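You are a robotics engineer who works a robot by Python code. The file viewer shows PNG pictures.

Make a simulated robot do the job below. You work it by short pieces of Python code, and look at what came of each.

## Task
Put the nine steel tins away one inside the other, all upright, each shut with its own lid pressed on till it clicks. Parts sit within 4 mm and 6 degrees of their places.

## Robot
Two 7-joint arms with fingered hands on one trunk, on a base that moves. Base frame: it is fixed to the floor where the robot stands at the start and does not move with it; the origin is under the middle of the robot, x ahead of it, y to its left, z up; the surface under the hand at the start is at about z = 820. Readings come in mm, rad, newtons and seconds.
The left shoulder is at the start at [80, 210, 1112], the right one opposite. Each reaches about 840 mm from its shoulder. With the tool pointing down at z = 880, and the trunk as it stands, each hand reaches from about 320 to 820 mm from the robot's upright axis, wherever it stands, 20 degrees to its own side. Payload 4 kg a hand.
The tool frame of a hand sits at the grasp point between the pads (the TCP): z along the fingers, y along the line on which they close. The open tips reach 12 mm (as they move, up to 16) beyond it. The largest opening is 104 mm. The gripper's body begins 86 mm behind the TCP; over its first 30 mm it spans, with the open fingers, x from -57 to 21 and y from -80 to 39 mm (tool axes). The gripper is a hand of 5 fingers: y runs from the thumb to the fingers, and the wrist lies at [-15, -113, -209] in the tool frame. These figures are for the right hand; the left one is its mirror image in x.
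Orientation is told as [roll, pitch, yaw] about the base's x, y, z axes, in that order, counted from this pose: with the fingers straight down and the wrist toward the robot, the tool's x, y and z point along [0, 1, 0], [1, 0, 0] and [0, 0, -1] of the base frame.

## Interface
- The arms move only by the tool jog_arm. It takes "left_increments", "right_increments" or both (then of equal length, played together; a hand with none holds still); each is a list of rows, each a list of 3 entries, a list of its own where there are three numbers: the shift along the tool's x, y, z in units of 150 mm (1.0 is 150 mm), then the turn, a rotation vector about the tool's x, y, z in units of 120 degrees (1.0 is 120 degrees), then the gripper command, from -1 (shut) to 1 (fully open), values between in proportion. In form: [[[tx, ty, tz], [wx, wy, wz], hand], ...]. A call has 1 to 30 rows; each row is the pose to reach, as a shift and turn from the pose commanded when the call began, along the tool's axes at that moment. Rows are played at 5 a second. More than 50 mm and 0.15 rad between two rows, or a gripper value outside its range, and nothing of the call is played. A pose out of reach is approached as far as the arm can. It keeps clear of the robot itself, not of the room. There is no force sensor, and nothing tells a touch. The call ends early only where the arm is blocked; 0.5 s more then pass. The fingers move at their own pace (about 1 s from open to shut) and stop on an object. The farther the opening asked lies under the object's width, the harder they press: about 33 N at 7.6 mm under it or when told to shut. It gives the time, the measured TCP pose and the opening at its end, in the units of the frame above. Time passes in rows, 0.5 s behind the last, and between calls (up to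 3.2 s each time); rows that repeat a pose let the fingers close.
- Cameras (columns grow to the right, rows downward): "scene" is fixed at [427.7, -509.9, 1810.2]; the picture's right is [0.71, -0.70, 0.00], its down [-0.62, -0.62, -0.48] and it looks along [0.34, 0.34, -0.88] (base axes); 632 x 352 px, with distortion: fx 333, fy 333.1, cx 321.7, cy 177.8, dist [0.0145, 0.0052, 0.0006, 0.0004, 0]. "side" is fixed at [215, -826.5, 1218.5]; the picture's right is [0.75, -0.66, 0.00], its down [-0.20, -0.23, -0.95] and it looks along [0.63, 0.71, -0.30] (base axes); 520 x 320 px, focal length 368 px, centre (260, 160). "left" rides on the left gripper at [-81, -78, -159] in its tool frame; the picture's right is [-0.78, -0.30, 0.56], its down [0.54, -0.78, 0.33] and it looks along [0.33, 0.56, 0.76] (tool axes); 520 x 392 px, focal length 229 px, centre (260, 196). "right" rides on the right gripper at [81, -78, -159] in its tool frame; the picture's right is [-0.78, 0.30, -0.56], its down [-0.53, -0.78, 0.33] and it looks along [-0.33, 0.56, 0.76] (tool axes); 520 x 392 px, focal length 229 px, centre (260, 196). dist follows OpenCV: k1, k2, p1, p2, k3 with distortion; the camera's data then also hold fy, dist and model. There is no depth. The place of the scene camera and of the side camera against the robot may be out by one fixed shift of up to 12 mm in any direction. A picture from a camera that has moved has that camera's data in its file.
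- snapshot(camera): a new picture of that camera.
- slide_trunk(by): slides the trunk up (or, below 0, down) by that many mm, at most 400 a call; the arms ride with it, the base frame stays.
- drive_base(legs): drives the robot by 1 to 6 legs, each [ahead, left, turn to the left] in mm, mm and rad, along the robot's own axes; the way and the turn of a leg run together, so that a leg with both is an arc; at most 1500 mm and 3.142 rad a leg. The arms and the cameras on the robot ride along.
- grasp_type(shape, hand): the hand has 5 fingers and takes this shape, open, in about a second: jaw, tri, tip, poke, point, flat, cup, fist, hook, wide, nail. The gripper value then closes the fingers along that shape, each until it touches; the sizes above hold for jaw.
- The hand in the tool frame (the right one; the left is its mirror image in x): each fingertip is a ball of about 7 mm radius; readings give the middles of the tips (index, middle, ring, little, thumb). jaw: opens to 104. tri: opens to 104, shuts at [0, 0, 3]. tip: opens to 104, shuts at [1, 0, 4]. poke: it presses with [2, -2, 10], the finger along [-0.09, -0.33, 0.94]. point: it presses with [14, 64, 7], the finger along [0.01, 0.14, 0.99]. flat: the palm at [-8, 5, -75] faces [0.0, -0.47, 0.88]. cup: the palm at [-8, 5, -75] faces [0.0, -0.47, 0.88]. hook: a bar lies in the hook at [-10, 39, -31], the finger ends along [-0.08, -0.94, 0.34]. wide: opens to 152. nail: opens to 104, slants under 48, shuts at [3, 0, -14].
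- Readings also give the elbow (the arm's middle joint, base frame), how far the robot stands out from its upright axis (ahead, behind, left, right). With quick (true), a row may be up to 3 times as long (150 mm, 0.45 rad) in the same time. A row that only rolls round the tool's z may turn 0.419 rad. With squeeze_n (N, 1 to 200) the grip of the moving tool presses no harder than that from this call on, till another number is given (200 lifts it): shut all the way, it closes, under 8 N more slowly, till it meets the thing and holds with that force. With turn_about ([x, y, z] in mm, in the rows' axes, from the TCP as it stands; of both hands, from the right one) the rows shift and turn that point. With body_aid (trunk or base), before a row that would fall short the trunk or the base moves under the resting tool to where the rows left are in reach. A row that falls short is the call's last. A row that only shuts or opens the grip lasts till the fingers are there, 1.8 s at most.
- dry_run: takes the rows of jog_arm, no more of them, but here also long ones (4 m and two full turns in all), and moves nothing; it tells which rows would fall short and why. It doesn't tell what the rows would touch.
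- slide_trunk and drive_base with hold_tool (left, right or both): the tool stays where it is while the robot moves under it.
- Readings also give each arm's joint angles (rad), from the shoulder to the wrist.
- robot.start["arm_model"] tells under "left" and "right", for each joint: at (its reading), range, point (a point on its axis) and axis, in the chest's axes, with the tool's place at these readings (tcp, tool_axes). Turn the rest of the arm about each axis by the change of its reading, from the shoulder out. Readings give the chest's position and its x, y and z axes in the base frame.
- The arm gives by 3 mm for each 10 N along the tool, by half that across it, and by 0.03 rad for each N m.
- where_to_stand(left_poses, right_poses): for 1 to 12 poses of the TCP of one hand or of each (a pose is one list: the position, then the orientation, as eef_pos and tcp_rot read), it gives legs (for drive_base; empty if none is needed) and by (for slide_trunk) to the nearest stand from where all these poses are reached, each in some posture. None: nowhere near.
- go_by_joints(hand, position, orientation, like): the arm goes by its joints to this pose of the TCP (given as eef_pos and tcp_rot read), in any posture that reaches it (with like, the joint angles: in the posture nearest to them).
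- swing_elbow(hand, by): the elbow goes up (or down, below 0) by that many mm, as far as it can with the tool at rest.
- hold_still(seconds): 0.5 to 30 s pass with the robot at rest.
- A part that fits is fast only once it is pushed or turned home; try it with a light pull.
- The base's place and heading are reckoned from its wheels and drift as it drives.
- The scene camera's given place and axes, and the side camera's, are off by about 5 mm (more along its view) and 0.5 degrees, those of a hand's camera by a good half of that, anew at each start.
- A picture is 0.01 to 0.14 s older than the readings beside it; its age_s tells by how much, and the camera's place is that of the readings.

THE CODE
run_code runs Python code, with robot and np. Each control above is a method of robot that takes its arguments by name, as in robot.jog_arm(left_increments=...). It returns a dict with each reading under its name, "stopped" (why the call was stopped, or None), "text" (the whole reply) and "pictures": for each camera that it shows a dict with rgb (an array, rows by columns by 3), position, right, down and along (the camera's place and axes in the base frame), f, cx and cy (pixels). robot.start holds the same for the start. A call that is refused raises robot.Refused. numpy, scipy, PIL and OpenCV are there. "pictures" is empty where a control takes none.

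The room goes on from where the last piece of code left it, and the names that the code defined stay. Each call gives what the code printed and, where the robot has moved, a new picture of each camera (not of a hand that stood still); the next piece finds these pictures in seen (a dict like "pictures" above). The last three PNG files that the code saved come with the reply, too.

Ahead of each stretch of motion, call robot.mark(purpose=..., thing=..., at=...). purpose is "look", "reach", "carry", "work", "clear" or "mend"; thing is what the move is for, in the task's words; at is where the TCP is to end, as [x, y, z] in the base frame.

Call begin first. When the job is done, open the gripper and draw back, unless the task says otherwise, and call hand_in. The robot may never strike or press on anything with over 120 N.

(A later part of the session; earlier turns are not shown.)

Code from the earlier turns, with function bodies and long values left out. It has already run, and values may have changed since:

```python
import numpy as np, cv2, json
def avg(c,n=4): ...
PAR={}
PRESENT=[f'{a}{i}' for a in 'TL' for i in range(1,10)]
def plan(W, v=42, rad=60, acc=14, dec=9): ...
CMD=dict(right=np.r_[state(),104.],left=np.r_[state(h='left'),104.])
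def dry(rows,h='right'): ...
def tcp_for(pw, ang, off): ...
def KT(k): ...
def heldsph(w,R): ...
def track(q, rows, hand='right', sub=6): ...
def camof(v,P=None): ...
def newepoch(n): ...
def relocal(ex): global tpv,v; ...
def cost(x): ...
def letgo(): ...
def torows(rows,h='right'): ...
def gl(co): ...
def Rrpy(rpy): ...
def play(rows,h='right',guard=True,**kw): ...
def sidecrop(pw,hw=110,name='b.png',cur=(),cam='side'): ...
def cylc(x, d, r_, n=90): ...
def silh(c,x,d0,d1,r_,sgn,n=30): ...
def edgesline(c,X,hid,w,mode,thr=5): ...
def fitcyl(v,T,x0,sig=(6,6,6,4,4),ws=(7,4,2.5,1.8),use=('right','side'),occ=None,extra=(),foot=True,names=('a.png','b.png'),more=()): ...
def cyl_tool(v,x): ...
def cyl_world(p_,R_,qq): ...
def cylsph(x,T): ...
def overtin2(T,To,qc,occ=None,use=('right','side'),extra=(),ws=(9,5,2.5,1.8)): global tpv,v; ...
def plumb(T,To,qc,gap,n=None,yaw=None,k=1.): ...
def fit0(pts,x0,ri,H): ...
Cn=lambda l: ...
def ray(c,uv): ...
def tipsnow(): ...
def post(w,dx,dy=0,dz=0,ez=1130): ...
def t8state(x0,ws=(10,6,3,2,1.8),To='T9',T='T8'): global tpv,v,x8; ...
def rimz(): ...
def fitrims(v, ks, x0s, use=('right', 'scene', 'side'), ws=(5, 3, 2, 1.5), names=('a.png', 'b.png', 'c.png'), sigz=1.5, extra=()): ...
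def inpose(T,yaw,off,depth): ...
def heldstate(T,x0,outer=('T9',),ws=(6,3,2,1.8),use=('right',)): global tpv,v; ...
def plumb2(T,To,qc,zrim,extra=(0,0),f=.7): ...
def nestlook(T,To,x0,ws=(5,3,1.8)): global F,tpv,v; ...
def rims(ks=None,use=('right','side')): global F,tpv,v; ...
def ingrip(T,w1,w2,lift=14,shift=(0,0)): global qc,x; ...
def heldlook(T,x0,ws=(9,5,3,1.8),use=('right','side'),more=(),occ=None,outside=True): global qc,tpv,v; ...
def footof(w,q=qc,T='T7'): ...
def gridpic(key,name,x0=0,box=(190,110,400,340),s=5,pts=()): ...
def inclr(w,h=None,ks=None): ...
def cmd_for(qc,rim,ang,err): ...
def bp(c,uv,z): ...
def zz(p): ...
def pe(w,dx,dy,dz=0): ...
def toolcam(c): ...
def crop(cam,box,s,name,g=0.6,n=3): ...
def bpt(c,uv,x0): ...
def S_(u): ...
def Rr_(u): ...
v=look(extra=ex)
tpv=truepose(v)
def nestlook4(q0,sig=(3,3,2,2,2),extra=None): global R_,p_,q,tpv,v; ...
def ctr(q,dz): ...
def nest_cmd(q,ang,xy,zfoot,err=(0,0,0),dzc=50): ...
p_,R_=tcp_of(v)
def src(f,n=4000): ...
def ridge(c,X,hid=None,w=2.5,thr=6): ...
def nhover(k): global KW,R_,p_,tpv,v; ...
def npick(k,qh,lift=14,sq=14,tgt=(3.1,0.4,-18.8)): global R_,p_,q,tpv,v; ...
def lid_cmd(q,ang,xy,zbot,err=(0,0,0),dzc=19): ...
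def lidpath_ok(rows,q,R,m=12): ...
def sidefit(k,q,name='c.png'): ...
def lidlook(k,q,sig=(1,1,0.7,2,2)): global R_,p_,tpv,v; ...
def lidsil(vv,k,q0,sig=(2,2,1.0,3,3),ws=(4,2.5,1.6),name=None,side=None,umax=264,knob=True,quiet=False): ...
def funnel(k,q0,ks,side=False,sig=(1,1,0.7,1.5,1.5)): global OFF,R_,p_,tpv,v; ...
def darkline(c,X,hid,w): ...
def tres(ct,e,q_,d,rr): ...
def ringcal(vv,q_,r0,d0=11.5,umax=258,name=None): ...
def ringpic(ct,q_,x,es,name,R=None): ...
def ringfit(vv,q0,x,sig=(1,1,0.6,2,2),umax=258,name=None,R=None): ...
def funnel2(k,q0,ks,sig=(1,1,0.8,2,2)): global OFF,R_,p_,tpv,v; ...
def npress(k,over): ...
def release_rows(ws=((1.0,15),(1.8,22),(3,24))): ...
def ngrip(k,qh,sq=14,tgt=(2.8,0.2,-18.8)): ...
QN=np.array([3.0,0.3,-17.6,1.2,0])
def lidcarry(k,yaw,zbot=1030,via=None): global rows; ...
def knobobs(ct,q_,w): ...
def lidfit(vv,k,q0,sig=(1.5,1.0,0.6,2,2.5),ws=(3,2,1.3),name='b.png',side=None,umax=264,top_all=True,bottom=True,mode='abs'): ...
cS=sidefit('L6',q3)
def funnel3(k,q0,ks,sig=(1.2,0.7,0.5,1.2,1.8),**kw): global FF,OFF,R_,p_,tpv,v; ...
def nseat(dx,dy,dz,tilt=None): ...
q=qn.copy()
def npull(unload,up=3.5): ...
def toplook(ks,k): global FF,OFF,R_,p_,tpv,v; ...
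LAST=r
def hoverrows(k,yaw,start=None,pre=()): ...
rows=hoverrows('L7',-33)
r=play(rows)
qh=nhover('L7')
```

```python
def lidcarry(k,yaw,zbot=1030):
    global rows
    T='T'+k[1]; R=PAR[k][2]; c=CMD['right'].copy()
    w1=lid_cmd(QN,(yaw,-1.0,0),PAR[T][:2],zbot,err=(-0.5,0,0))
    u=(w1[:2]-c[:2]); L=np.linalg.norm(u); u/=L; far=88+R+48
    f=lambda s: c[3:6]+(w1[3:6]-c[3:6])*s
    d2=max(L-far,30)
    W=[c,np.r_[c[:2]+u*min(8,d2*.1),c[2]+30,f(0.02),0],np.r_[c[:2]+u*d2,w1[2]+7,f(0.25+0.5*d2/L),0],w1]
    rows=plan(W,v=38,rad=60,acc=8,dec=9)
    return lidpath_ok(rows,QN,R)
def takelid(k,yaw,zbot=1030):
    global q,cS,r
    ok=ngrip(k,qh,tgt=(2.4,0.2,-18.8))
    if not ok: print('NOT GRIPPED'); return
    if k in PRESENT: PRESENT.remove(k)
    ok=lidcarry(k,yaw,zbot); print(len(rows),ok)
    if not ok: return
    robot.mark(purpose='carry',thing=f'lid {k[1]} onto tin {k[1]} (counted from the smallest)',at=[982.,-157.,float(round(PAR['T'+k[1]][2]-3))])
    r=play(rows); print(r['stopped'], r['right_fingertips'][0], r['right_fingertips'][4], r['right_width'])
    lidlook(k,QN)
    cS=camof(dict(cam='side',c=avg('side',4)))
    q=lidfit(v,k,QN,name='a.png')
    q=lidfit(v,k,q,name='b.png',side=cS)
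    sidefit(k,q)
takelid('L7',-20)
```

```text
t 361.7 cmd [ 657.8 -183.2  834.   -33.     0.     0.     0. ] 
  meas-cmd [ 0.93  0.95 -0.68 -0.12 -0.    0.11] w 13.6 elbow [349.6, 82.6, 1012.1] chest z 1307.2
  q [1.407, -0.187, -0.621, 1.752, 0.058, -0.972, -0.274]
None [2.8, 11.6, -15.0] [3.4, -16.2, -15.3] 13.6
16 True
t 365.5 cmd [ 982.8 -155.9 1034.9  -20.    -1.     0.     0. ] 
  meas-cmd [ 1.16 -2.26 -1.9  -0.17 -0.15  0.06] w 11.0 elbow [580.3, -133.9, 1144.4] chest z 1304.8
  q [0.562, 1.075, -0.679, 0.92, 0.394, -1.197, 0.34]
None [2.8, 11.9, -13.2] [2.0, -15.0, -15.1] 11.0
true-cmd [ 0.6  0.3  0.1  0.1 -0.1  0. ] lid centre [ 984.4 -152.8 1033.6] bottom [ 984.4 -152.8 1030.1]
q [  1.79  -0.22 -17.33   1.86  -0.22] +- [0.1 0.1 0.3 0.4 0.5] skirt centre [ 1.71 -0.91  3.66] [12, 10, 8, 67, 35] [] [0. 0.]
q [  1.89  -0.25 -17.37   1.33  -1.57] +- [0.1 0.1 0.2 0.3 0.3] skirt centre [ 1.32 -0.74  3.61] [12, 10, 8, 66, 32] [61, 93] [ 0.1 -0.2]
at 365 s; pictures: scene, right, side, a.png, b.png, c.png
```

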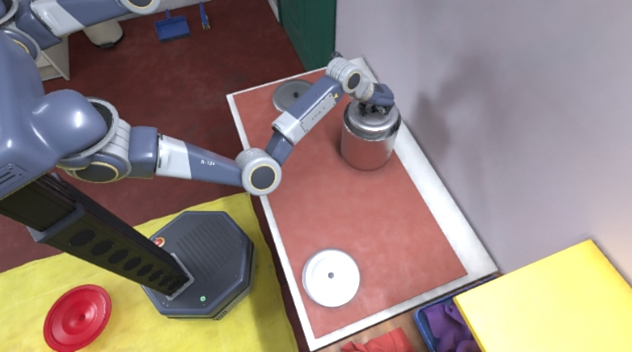

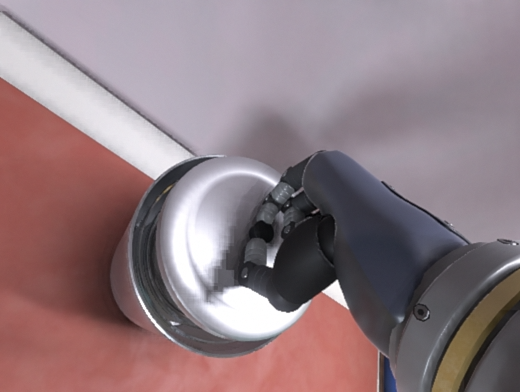

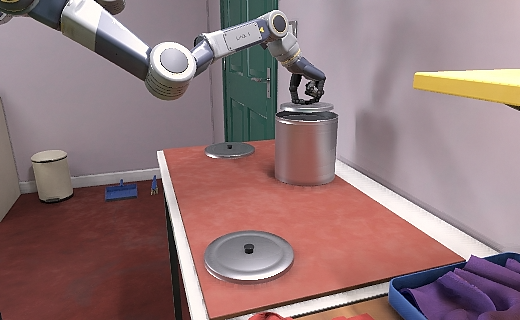

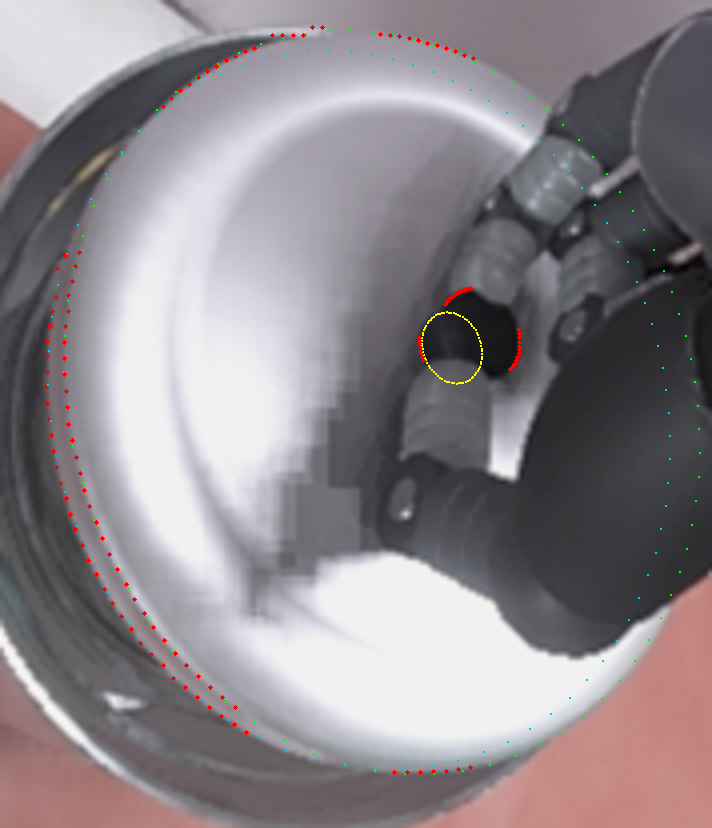

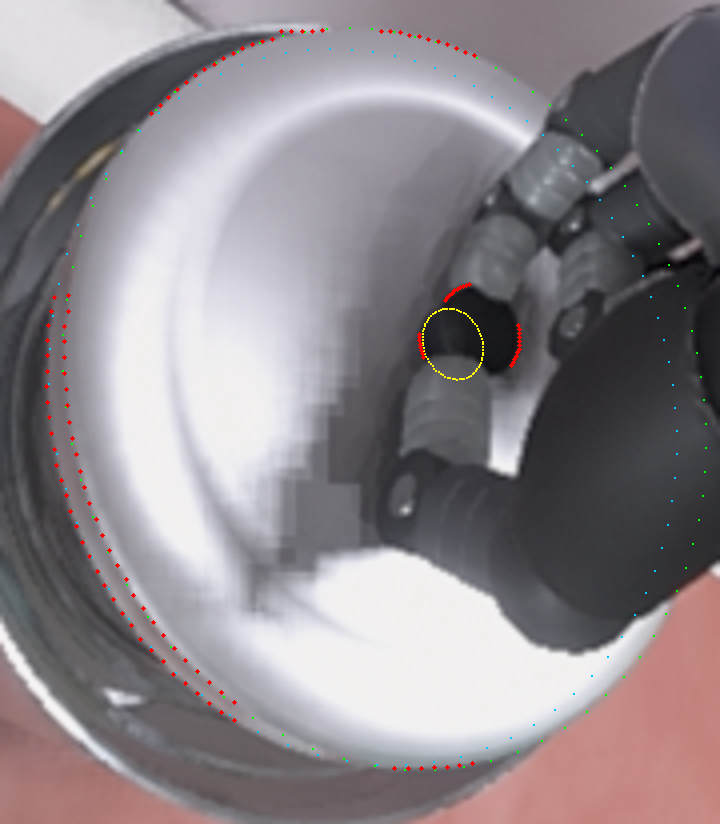

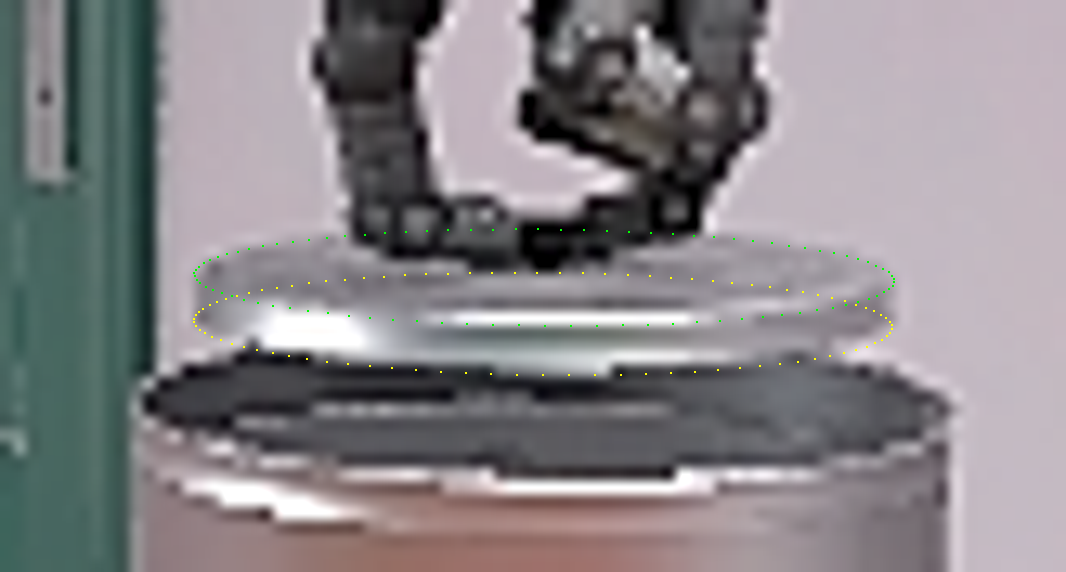

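```python
q=np.array([1.85,-0.25,-17.4,1.5,-1.1])
c=CMD['right'].copy(); err=tpv[:3]-c[:3]
w3=lid_cmd(q,(-20,-1.4,1.1),PAR['T7'][:2],PAR['T8'][2]+4.5,err=err+np.array([0.5,0.0,0]),dzc=21); print(np.round(w3,1))
Wa=w3.copy(); Wa[2]=c[2]-14
rows=plan([c,Wa,w3],v=12,rad=8,acc=5,dec=4.5)
r=play(rows); print(r['stopped'], r['right_fingertips'][0], r['right_fingertips'][4], r['right_width'])
qn=funnel3('L7',q,['T9'])
try:
    F8=fitrims(v,['T9','T8'],[PAR[t] for t in ['T9','T8']],use=('right',),names=('c.png',),sigz=.25,ws=(3,2,1.5),extra=heldsph(np.r_[CMD['right'][:2],CMD['right'][2]+17,CMD['right'][3:]],73.8))
except Exception as e: print(e)
```

```text
[ 982.4 -155.1 1005.6  -20.    -1.4    1.1    0. ]
t 367.5 cmd [ 982.4 -155.1 1005.6  -20.    -1.4    1.1    0. ] 
  meas-cmd [ 1.12 -1.34 -1.06 -0.21  0.02 -0.13] w 11.3 elbow [574.4, -132.0, 1134.0] chest z 1304.8
  q [0.564, 1.023, -0.677, 0.902, 0.382, -1.126, 0.34]
None [5.5, 11.3, -12.7] [3.4, -14.9, -14.8] 11.3
q [  2.82  -0.08 -17.21   1.33   1.03] +- [0.1 0.1 0.2 0.3 0.5] skirt centre [ 3.2  -0.57  3.78] [12, 10, 8, 76, 28] [] [0. 0.]
T9 [ 983.61 -152.87 1012.29] +- [0.2  0.14 0.25] [('right', 56)]
true-cmd [ 0.8  0.   0.1 -0.1  0.  -0.2] frame off [-0.29  0.23  0.09]
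skirt - tin [0.8  1.07] by old q [-0.02 -0.5 ] bottom - rim 19.72 world tilt [0.7 1.8]
T9 [ 983.58 -152.89 1012.2 ] +- [0.19 0.14 0.23] [('right', 47)]
T8 [ 979.86 -155.35  996.1 ] +- [0.3  0.3  0.25] [('right', 9)]
at 368 s; pictures: scene, right, side, b.png, a.png, c.png
```

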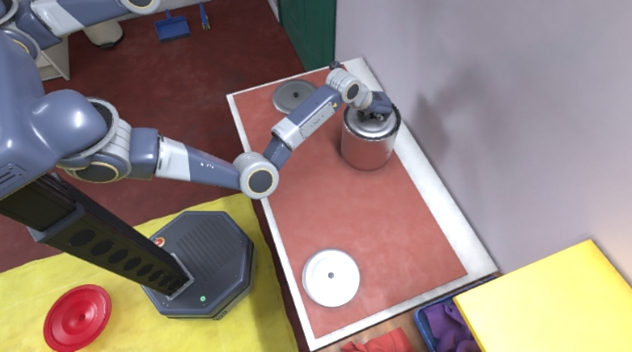

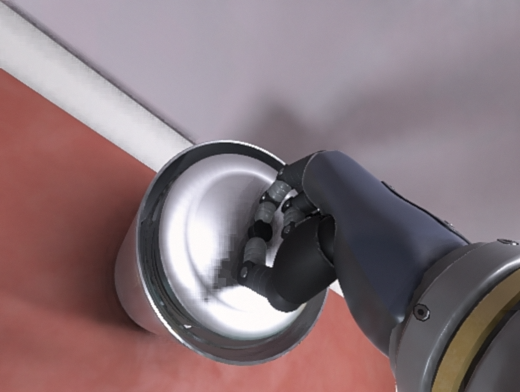

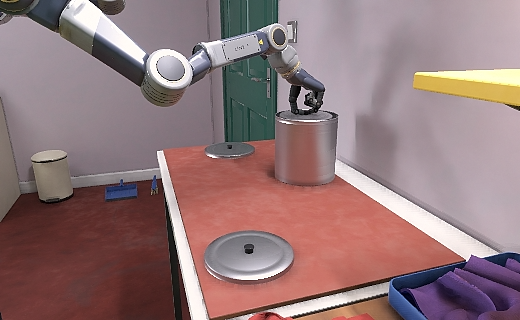

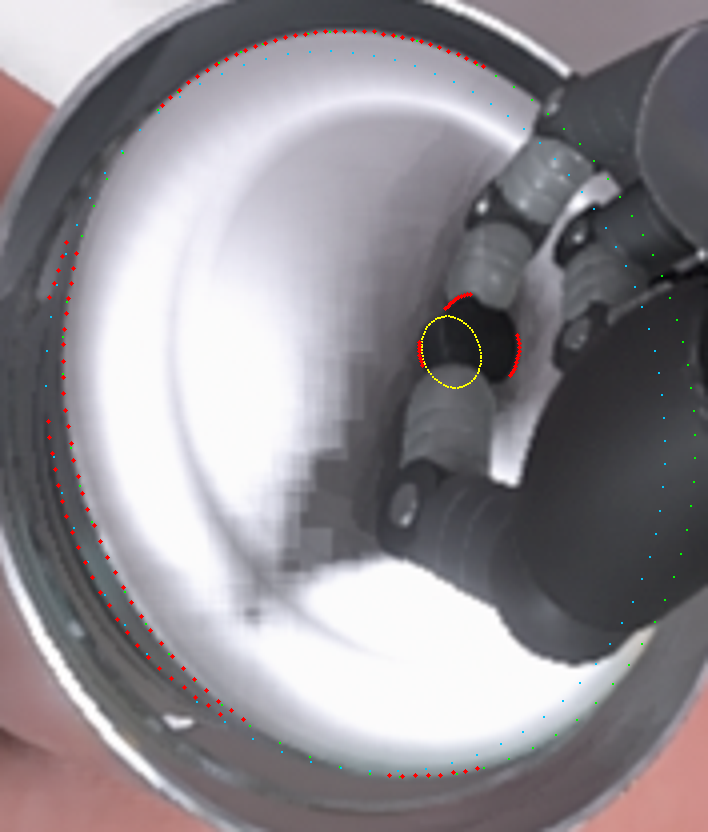

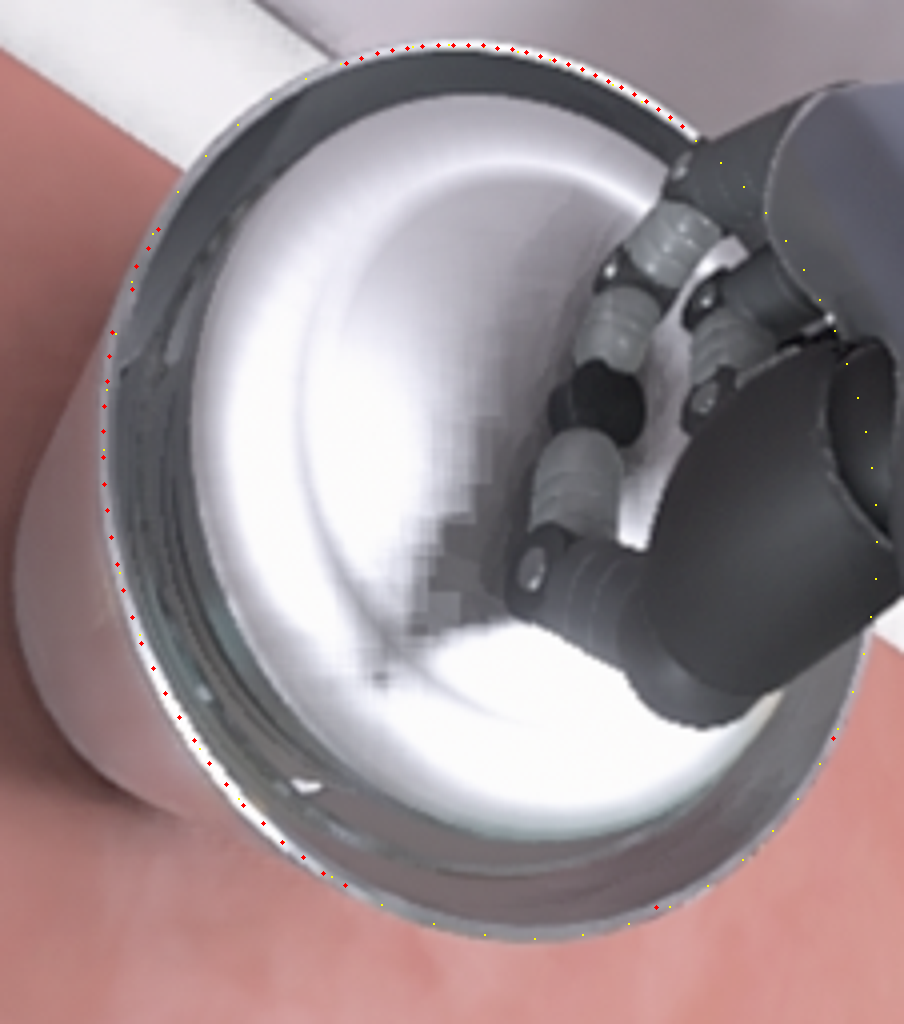

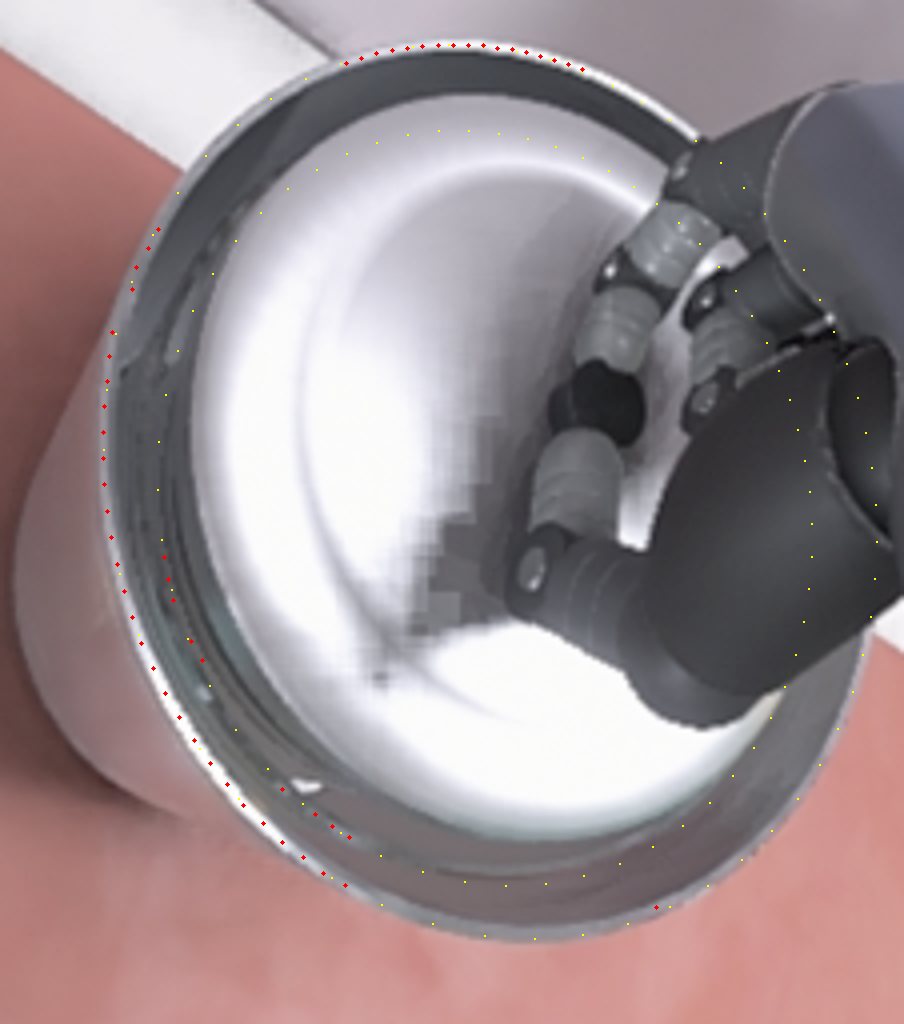

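```python
q=qn.copy()
r=nseat(-1.0,-0.8,18.0,tilt=np.array([0.1,-1.6]))
qn=funnel3('L7',q,['T9','T8'],sig=(1.2,0.6,0.4,1,1.8),bottom=False)
```

```text
t 369.5 cmd [ 981.4 -155.8  987.7  -20.    -1.3   -0.5    0. ] 
  meas-cmd [ 1.48 -1.24 -1.45 -0.23 -0.13  0.39] w 11.3 elbow [570.0, -126.6, 1128.6] chest z 1304.8
  q [0.559, 0.998, -0.688, 0.881, 0.356, -1.091, 0.346]
None [5.5, 11.3, -12.7] [3.4, -14.9, -14.8] 11.3
q [  2.75   0.1  -17.05   1.16   0.26] +- [0.1 0.1 0.2 0.3 0.5] skirt centre [ 2.85 -0.33  3.94] [12, 10, 8, 75] [] [0. 0.]
T9 [ 983.34 -152.96 1012.45] +- [0.21 0.15 0.32] [('right', 62)]
T8 [ 982.26 -153.27  996.41] +- [0.13 0.14 0.27] [('right', 90)]
true-cmd [ 0.4  0.3 -0.6 -0.1  0.   0.3] frame off [-0.94 -0.22  0.31]
skirt - tin [0.21 0.65] by old q [0.11 1.06] bottom - rim 0.68 world tilt [0.2 0. ]
at 370 s; pictures: scene, right, side, b.png, a.png
```

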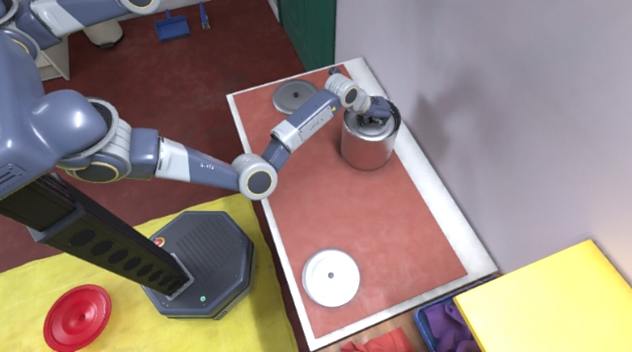

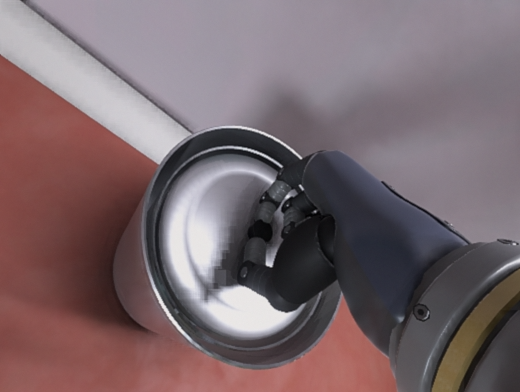

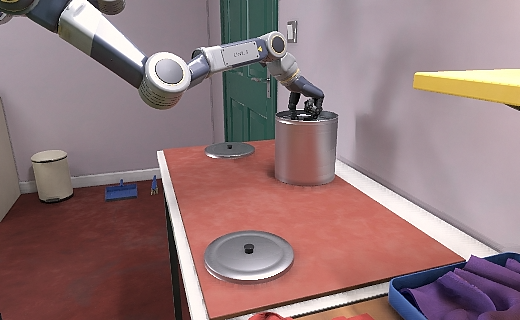

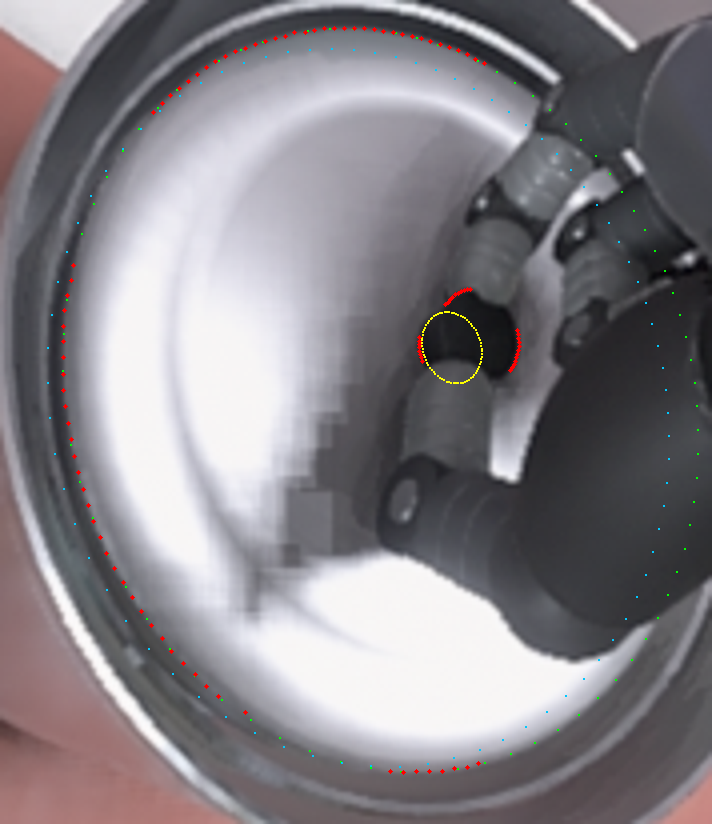

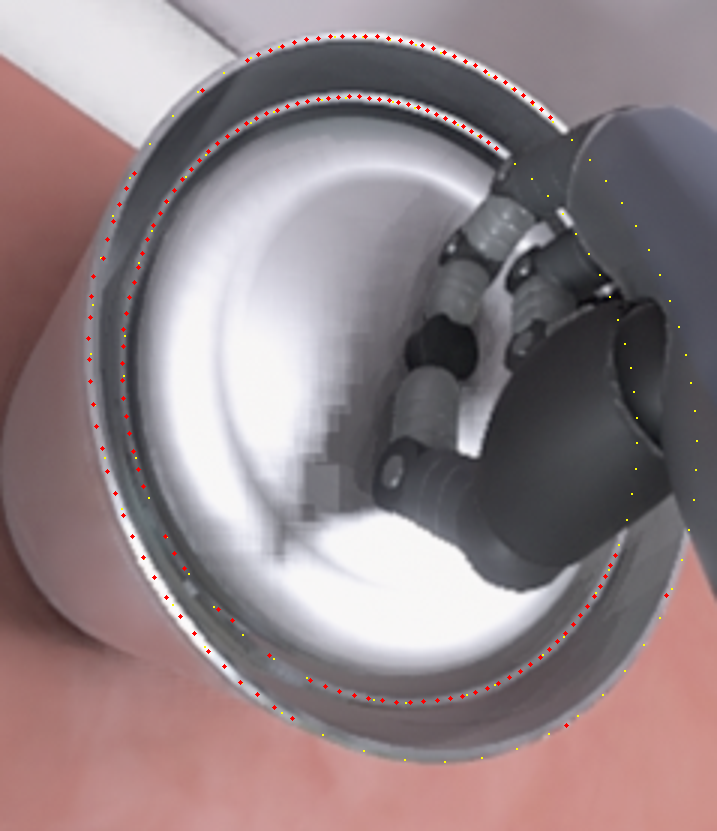

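```python
q=(q+qn)/2
z_free=np.array(LAST['right_eef_pos'])[2]-CMD['right'][2]
r=nseat(-0.15,-0.7,5.6)
lag=np.array(r['right_eef_pos'])[2]-CMD['right'][2]-z_free
qn=funnel3('L7',q,['T9','T8'],sig=(1.2,0.6,0.4,1,1.8),bottom=False)
print('lag',round(lag,2))
hb=(p_+R_@ctr(qn,23.3)-OFF)[2]-PAR['T7'][2]
if lag<1.6 and hb<-3.6:
    r=npress('L7',13.5)
    qn=funnel3('L7',q+np.array([0,0,-0.6,0,0]),['T9','T8'],sig=(1,0.6,0.8,1,1.2),bottom=False)
```

```text
t 370.8 cmd [ 981.3 -156.5  982.1  -20.    -1.3   -0.5    0. ] 
  meas-cmd [-1.37 -3.04 -2.35 -0.23 -0.13  0.39] w 11.3 elbow [563.5, -125.8, 1126.9] chest z 1304.8
  q [0.56, 0.99, -0.688, 0.878, 0.353, -1.079, 0.342]
None [5.5, 11.3, -12.7] [3.4, -14.9, -14.8] 11.3
q [  2.63   0.12 -16.9    1.11   0.83] +- [0.1 0.1 0.2 0.3 0.5] skirt centre [ 2.93 -0.29  4.09] [12, 10, 8, 71] [] [0. 0.]
T9 [ 983.27 -152.96 1012.6 ] +- [0.22 0.15 0.35] [('right', 65)]
T8 [ 982.15 -153.27  996.46] +- [0.12 0.14 0.27] [('right', 89)]
true-cmd [-0.5 -0.1 -0.4 -0.1 -0.1  0.4] frame off [-1.05 -0.22  0.36]
skirt - tin [-0.61 -0.42] by old q [-0.73 -0.28] bottom - rim -4.94 world tilt [0.5 0.6]
lag -0.9
t 371.9 cmd [ 981.3 -156.5  968.6  -20.    -1.3   -0.5    0. ] 
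  meas-cmd [ 0.63 -0.64  9.15 -0.17 -0.65  0.1 ] w 12.3 elbow [568.8, -124.9, 1126.4] chest z 1304.9
  q [0.552, 0.988, -0.689, 0.859, 0.344, -1.054, 0.342]
None [5.1, 11.8, -13.9] [2.8, -13.9, -16.4] 12.3
q [  2.97   0.14 -17.42   0.98  -0.67] +- [0.1 0.1 0.3 0.4 0.5] skirt centre [ 2.72 -0.23  3.58] [12, 10, 8, 65] [] [0. 0.]
T9 [ 983.39 -152.86 1012.44] +- [0.2  0.14 0.3 ] [('right', 62)]
T8 [ 982.16 -153.24  996.49] +- [0.12 0.14 0.25] [('right', 83)]
true-cmd [ 0.2  0.4  9.8  0.1 -0.6  0.1] frame off [-1.04 -0.19  0.39]
skirt - tin [ 0.04 -0.24] by old q [-0.08  0.13] bottom - rim -7.75 world tilt [ 0.4 -1.3]
at 372 s; pictures: scene, right, side, b.png, a.png
```

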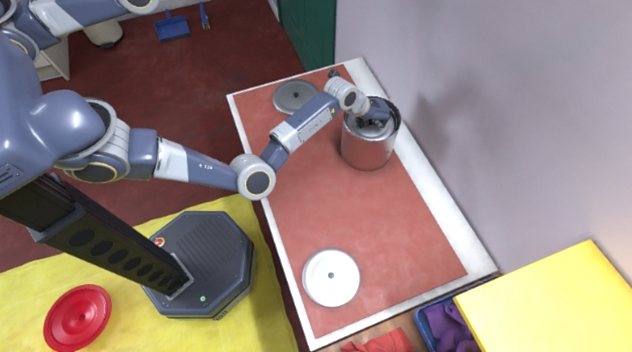

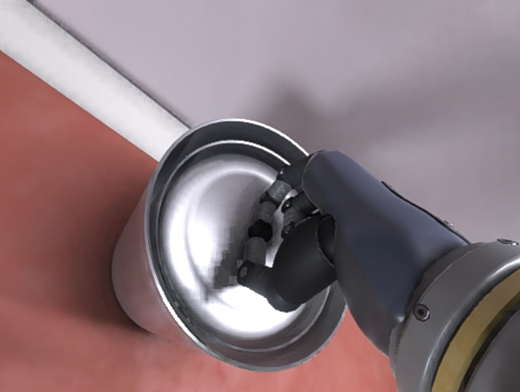

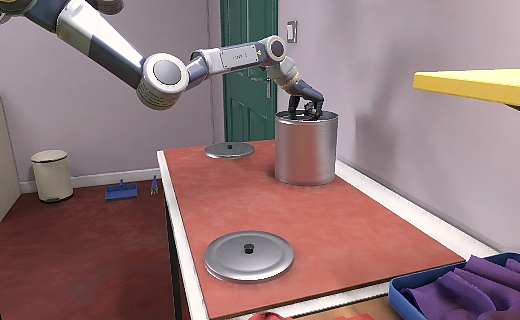

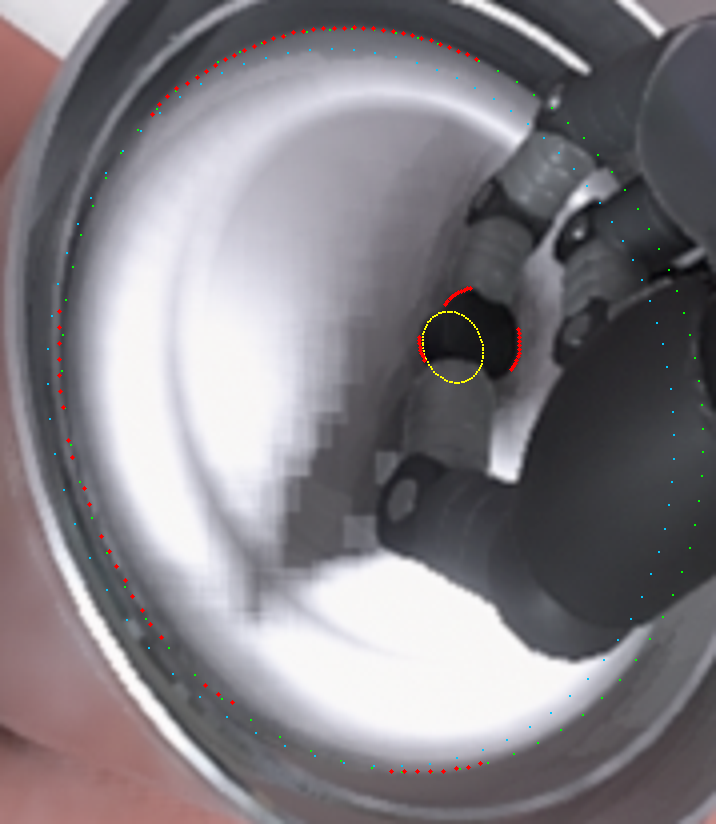

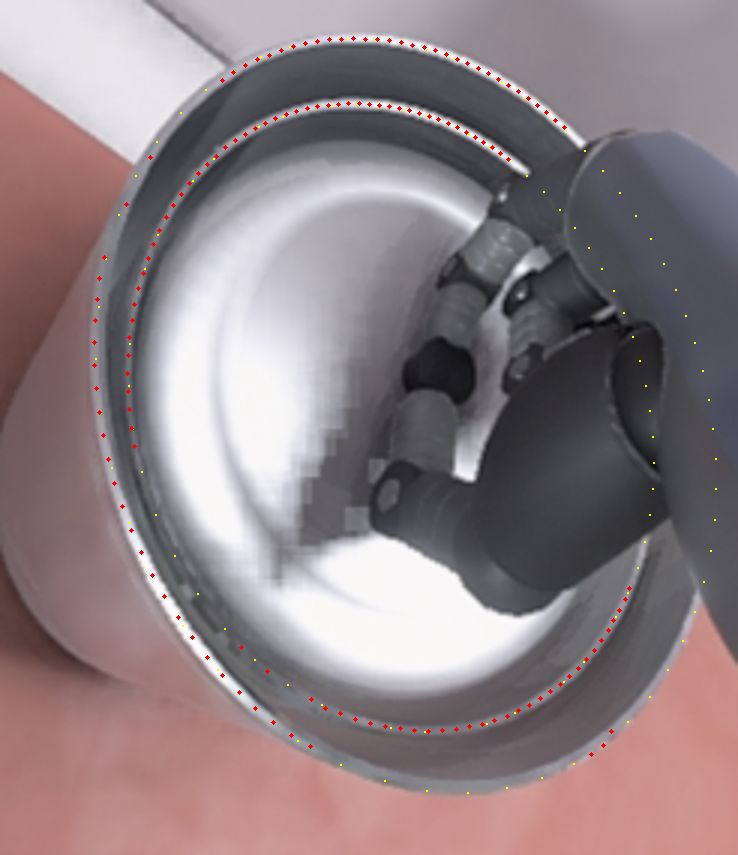

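```python
for f in [npull, npress, nseat, release_rows, toplook, hoverrows, nhover, ngrip, lidcarry, takelid, funnel3, lid_cmd]:
    try:
        print(src(f))
    except Exception as e:
        print(f.__name__, 'ERR', e)
    print('-----')
print(CMD, PRESENT)
```

```text
2: CMD 'right' [] copy () =c, c 2 [] unload + =z0 
3: c 2 [] unload 0.4 * + c 2 [] unload 0.85 * + z0, up 0.55 * + z0, up + z =z np r_ c None 2 [:] z, c 3 None [:] [] =rows =z 
4: play np array rows () () =r print r 'stopped' [] r 'right_fingertips' [] 0 [] r 'right_fingertips' [] 4 [] r 'right_width' [] () 
5: r return_v =z
None
-----

2: 'T' k 1 [] + =T CMD 'right' [] copy () =c 
3: robot mark 'work' 'press lid ' k 1 [] ' home on tin ' k 1 [] ' (counted from the smallest)' float round c 0 [] () () float round c 1 [] () () float round PAR T [] 2 [] 3 - () () ('purpose', 'thing', 'at') () 
4: int np ceil over 3.4 / () () =n np linspace 0 1 n 1 + () 1 None [:] s =s np r_ c None 2 [:] c 2 [] over, s * - c 3 None [:] [] =rows =s 
5: play np array rows () () =r print r 'stopped' [] r 'right_fingertips' [] 0 [] r 'right_fingertips' [] 4 [] r 'right_width' [] () 
6: r return_v =s
None
-----

2: CMD 'right' [] copy () =c, c copy () =a 
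3: tilt 
4: a 4 6 [:] tilt += store_sl a None 3 [:] Rt c 3 6 [:] call_fun ctr q 21 () @ Rt a 3 6 [:] call_fun ctr q 21 () @ - += store_sl 
5: a 0 [] dx += store_su a 1 [] dy += store_su a 2 [] dz -= store_su 
6: dz 12 bool(>) ((0.03, 0.7), (0.13, 1), (0.33, 1), (0.55, 1), (0.73, 1), (0.86, 1), (0.95, 1), (1, 1)) ((0.03, 0.7), (0.2, 1), (0.5, 1), (0.8, 1), (1, 1)) =prof =rows 
8: prof =s, sx 
9: c, a c - sx * + =b, c 2 [] a 2 [] c 2 [] - s * + b 2 store_su rows append b () 
10: play np array rows () () =r print r 'stopped' [] r 'right_fingertips' [] 0 [] r 'right_fingertips' [] 4 [] r 'right_width' [] () 
11: r return_v
None
-----

3: CMD 'right' [] copy () =c, ws dz w =dz, w np r_ c None 2 [:] c 2 [] dz + c 3 6 [:] w [] =w =dz return_v =w =dz
None
-----

8: look () =v register v () truepose v () =tpv tcp_of v () =p_ =R_ print 'true-cmd' np round tpv CMD 'right' [] None 6 [:] - 1 () () 
9: fitrims v ks, ks t =t PAR t [] =t ('right',) ('a.png',) 0.25 (3, 2, 1.5) ('use', 'names', 'sigz', 'ws') () =FF 
10: 'T' k 1 [] + =T camof v () =cR np r_ PAR T [] None 2 [:] PAR T [] 2 [] 15.0 + [] =kx 
11: (4, 2.5, 1.8) =w_ 
12: circ kx 0 [] kx 1 [] kx 2 [] 0.5 - 9.2 60 () =X edges cR X None w_ 'up' () =e np degrees np arctan2 e e mean 0 () - None None None None -1 [] T call_fun () =an e np abs an () 105 < [] =e 
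13: least_squares cR e kx <code object <lambda> at 0x7faaceaf5130, file "code227", line 13> kx None 2 [:] 0.001 + 'soft_l1' ('loss',) () x kx None 2 store_sl 
14: print 'knob' np round kx 2 () len e () 'knob - next rim' np round kx None 2 [:] FF ks -1 [] [] None 2 [:] - 2 () () 
15: proj cR circ kx PAR k [] 2 [] 14 + 40 INTRINSIC_LIST_TO_TUPLE call_fun () =pp np r_ pp min 0 () pp max 0 () 8 + [] =box 
16: view cR 'b.png' box int 1000 box 3 [] box 1 [] - / () circ kx 0 [] kx 1 [] kx 2 [] 0.5 - 9.2 40 () circ kx 0 [] kx 1 [] kx 2 [] 12.7 - PAR k [] 2 [] 0.2 - 90 () circ FF ks -1 [] [] None 3 [:] PAR ks -1 [] [] 3 [] 1.25 + 90 INTRINSIC_LIST_TO_TUPLE call_fun 2 0.7 ('box', 's', 'curves', 'gamma') () 
17: kx return_v =t cres cR e p 0 [] p 1 [] kx 2 [] 0.5 - 9.2 () return_v
None
-----

4: start CMD 'right' [] copy () start =c 
5: yaw 0 0 =ang np r_ tcp_for KT k () ang (2.8, 0.2, 8) () ang 28 [] =hov 
6: hov None 2 [:] c None 2 [:] - =u np linalg norm u () =L, u L /= =u 
7: plan c pre np r_ hov None 2 [:] u min 40 L 0.15 * () * - hov 2 [] 50 + yaw, c 3 [] yaw - 0.12 * + 0 0 28 [] hov 44 45 12 9 ('v', 'rad', 'acc', 'dec') () return_v
None
-----

4: look () =v register v () truepose v () =tpv tcp_of v () =p_ =R_ 
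5: R_ T KT k () p_ - @ =k0 
6: inhand v k np r_ k0 tpv 4 [] tpv 5 [] [] (3, 3, 0.4, 0.3, 0.3) 'b.png' ('q0', 'sig', 'name') () =qh 
7: p_ R_ qh None 3 [:] @ + =KW 
8: print 'true-cmd' np round tpv CMD 'right' [] None 6 [:] - 1 () 'knob' np round KW 1 () 'was' np round KT k () 1 () () 
9: qh return_v
None
-----

2: CMD 'right' [] copy () =c, c copy () =a 
3: a None 3 [:] Rt c 3 6 [:] call_fun qh None 3 [:] np array tgt () - @ += store_sl =rows 
5: ((0.14, 0.55), (0.42, 1), (0.7, 1), (0.9, 1), (1, 1)) =s, sx 
6: c, a c - sx * + =b, c 2 [] a 2 [] c 2 [] - s * + b 2 store_su rows append b () 
7: a copy () =b 0 b 6 store_su 
8: rows, b copy () b np array (0, 0, 0.3, 0, 0, 0, 0) () + b np array (0, 0, 0.6, 0, 0, 0, 0) () + += =rows 
9: play np array rows () sq ('squeeze_n',) () =r 
10: print r 'stopped' [] r 'right_fingertips' [] 0 [] r 'right_fingertips' [] 4 [] r 'right_width' [] () 
11: 9 r 'right_width' [] < 16.5 < return_v return_v
None
-----

3: 'T' k 1 [] + =T PAR k [] 2 [] =R CMD 'right' [] copy () =c 
4: lid_cmd QN yaw -1.0 0 PAR T [] None 2 [:] zbot (-0.5, 0, 0) ('err',) () =w1 
5: w1 None 2 [:] c None 2 [:] - =u np linalg norm u () =L, u L /= =u 88 R + 48 + =far 
6: c w1 <code object <lambda> at 0x7faacea01b30, file "code231", line 6> =f 
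7: max L, far - 30 () =d2 
8: c np r_ c None 2 [:] u min 8 d2 0.1 * () * + c 2 [] 30 + f 0.02 () 0 [] np r_ c None 2 [:] u, d2 * + w1 2 [] 7 + f 0.25 0.5 d2 * L / + () 0 [] w1 =W 
9: plan W 38 60 8 9 ('v', 'rad', 'acc', 'dec') () =rows 
10: lidpath_ok rows QN R () return_v c 3 6 [:] w1 3 6 [:] c 3 6 [:] - s * + return_v
None
-----

13: ngrip k qh (2.4, 0.2, -18.8) ('tgt',) () =ok 
14: ok print 'NOT GRIPPED' () None 
15: k PRESENT PRESENT remove k () 
16: lidcarry k, yaw zbot () =ok print len rows () ok () 
17: ok None 
18: robot mark 'carry' 'lid ' k 1 [] ' onto tin ' k 1 [] ' (counted from the smallest)' 982.0 -157.0 float round PAR 'T' k 1 [] + [] 2 [] 3 - () () ('purpose', 'thing', 'at') () 
19: play rows () =r print r 'stopped' [] r 'right_fingertips' [] 0 [] r 'right_fingertips' [] 4 [] r 'right_width' [] () 
20: lidlook k QN () 
21: camof dict 'side' avg 'side' 4 () ('cam', 'c') () () =cS 
22: lidfit v k QN 'a.png' ('name',) () =q 
23: lidfit v k q 'b.png' cS ('name', 'side') () =q 
24: sidefit k q () None
None
-----

9: CMD 'right' [] =w PAR k [] 2 [] =R heldsph np r_ w None 2 [:] w 2 [] 17 + w 3 None [:] [] R () =ex 
10: look ex ('extra',) () =v register v ex ('extra',) () truepose v () =tpv tcp_of v () =p_ =R_ 
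11: lidfit v k, q0 sig 'b.png' ('sig', 'name') kw call_fun =qn 
12: ks t =t PAR t [] 2 [] p_ R_ ctr qn 12 () @ + 2 [] bool(<) t =low =t 
13: fitrims v ks, ks t =t PAR t [] =t ('right',) ('a.png',) 0.25 (3, 2, 1.5) low ex () ('use', 'names', 'sigz', 'ws', 'extra') () =FF 
14: ks t =t, t 'T9' bool(!=) len ks () 1 bool(==) t =t None 2 [:] =use 
15: np mean use t =t FF t [] None 3 [:] PAR t [] None 3 [:] - =t 0 () =OFF 
16: 'T' k 1 [] + =T p_ R_ ctr qn 21 () @ + OFF - =cen p_ R_ ctr qn 23.3 () @ + OFF - =bot R_ ctr qn 100 () ctr qn 0 () - @ =ax 
17: print 'true-cmd' np round tpv w None 6 [:] - 1 () 'frame off' np round OFF 2 () () 
18: print 'skirt - tin' np round cen None 2 [:] PAR T [] None 2 [:] - 2 () 'by old q' np round p_ R_ ctr q0 21 () @ + OFF - PAR T [] None 3 [:] - 2 () None 2 [:] 'bottom - rim' round bot 2 [] PAR T [] 2 [] - 2 () 'world tilt' np round np degrees ax None 2 [:] 100 / () 1 () () 
19: qn return_v =t =t =t =t
None
-----

2: Rt ang call_fun =R, R ctr q, dzc () @ =m, R ctr q 22.5 () @ =f 
3: np r_ xy 0 [] m 0 [] - err 0 [] - xy 1 [] m 1 [] - err 1 [] - zbot, f 2 [] - err 2 [] - ang CMD 'right' [] 6 [] [] return_v
None
-----
{'right': array([ 981.27, -156.46,  968.55,  -20.  ,   -1.3 ,   -0.5 ,    0.  ]), 'left': array([ 994.  ,  311.1 , 1397.1 ,   -0.23,    0.11,    0.11,  104.  ])} ['T9', 'L8', 'L9']
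at 372 s; pictures: none, as the robot has not moved
```

```python
import inspect
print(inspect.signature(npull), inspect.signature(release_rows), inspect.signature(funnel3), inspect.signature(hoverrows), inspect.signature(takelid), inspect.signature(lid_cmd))
r=npull(10.3)
print(CMD['right']); print(r['right_eef_pos'] if 'right_eef_pos' in r else [k for k in r])
print(np.array(r['right_eef_pos'])-CMD['right'][:3])
```

```text
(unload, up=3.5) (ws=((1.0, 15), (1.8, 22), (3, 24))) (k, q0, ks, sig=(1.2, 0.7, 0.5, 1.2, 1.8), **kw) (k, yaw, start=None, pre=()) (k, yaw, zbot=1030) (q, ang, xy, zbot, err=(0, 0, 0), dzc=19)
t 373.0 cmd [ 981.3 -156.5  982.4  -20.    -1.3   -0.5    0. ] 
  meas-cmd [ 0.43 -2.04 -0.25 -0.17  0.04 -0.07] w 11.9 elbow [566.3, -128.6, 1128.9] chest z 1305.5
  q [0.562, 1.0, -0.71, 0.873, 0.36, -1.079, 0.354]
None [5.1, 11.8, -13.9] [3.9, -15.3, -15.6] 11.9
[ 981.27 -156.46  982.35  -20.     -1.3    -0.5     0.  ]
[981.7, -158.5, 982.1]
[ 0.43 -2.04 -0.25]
at 373 s; pictures: scene, right, side
```

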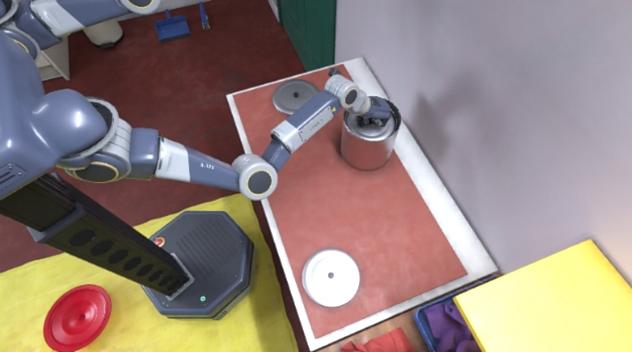

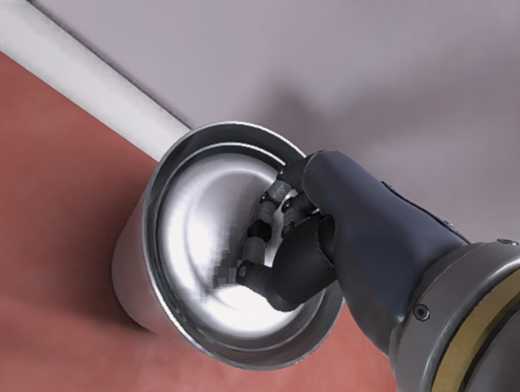

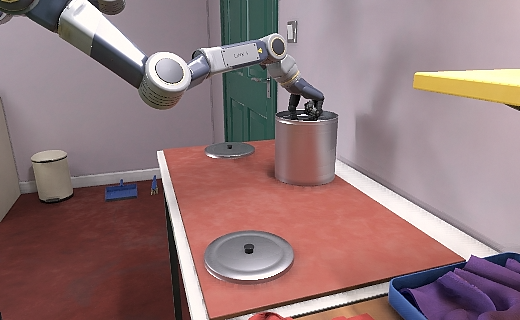

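```python
print(np.round(qn,2), np.round(q,2))
qp=funnel3('L7',qn,['T9','T8'])
print(np.round(qp,2))
```

```text
[  2.97   0.14 -17.42   0.98  -0.67] [  2.79   0.01 -17.13   1.25   0.64]
q [  3.11   0.16 -16.59   0.29   0.58] +- [0.1 0.1 0.3 0.4 0.5] skirt centre [3.32 0.06 4.41] [12, 10, 8, 72, 29] [] [0. 0.]
T9 [ 983.58 -152.76 1012.27] +- [0.19 0.14 0.23] [('right', 63)]
T8 [ 982.14 -153.28  996.51] +- [0.12 0.14 0.27] [('right', 91)]
true-cmd [ 0.3  0.1  0.  -0.1 -0.  -0.2] frame off [-1.06 -0.23  0.41]
skirt - tin [ 0.59 -0.04] by old q [ 0.1  -0.49] bottom - rim -4.56 world tilt [ 0.9 -0.4]
[  3.11   0.16 -16.59   0.29   0.58]
at 373 s; pictures: b.png, a.png
```

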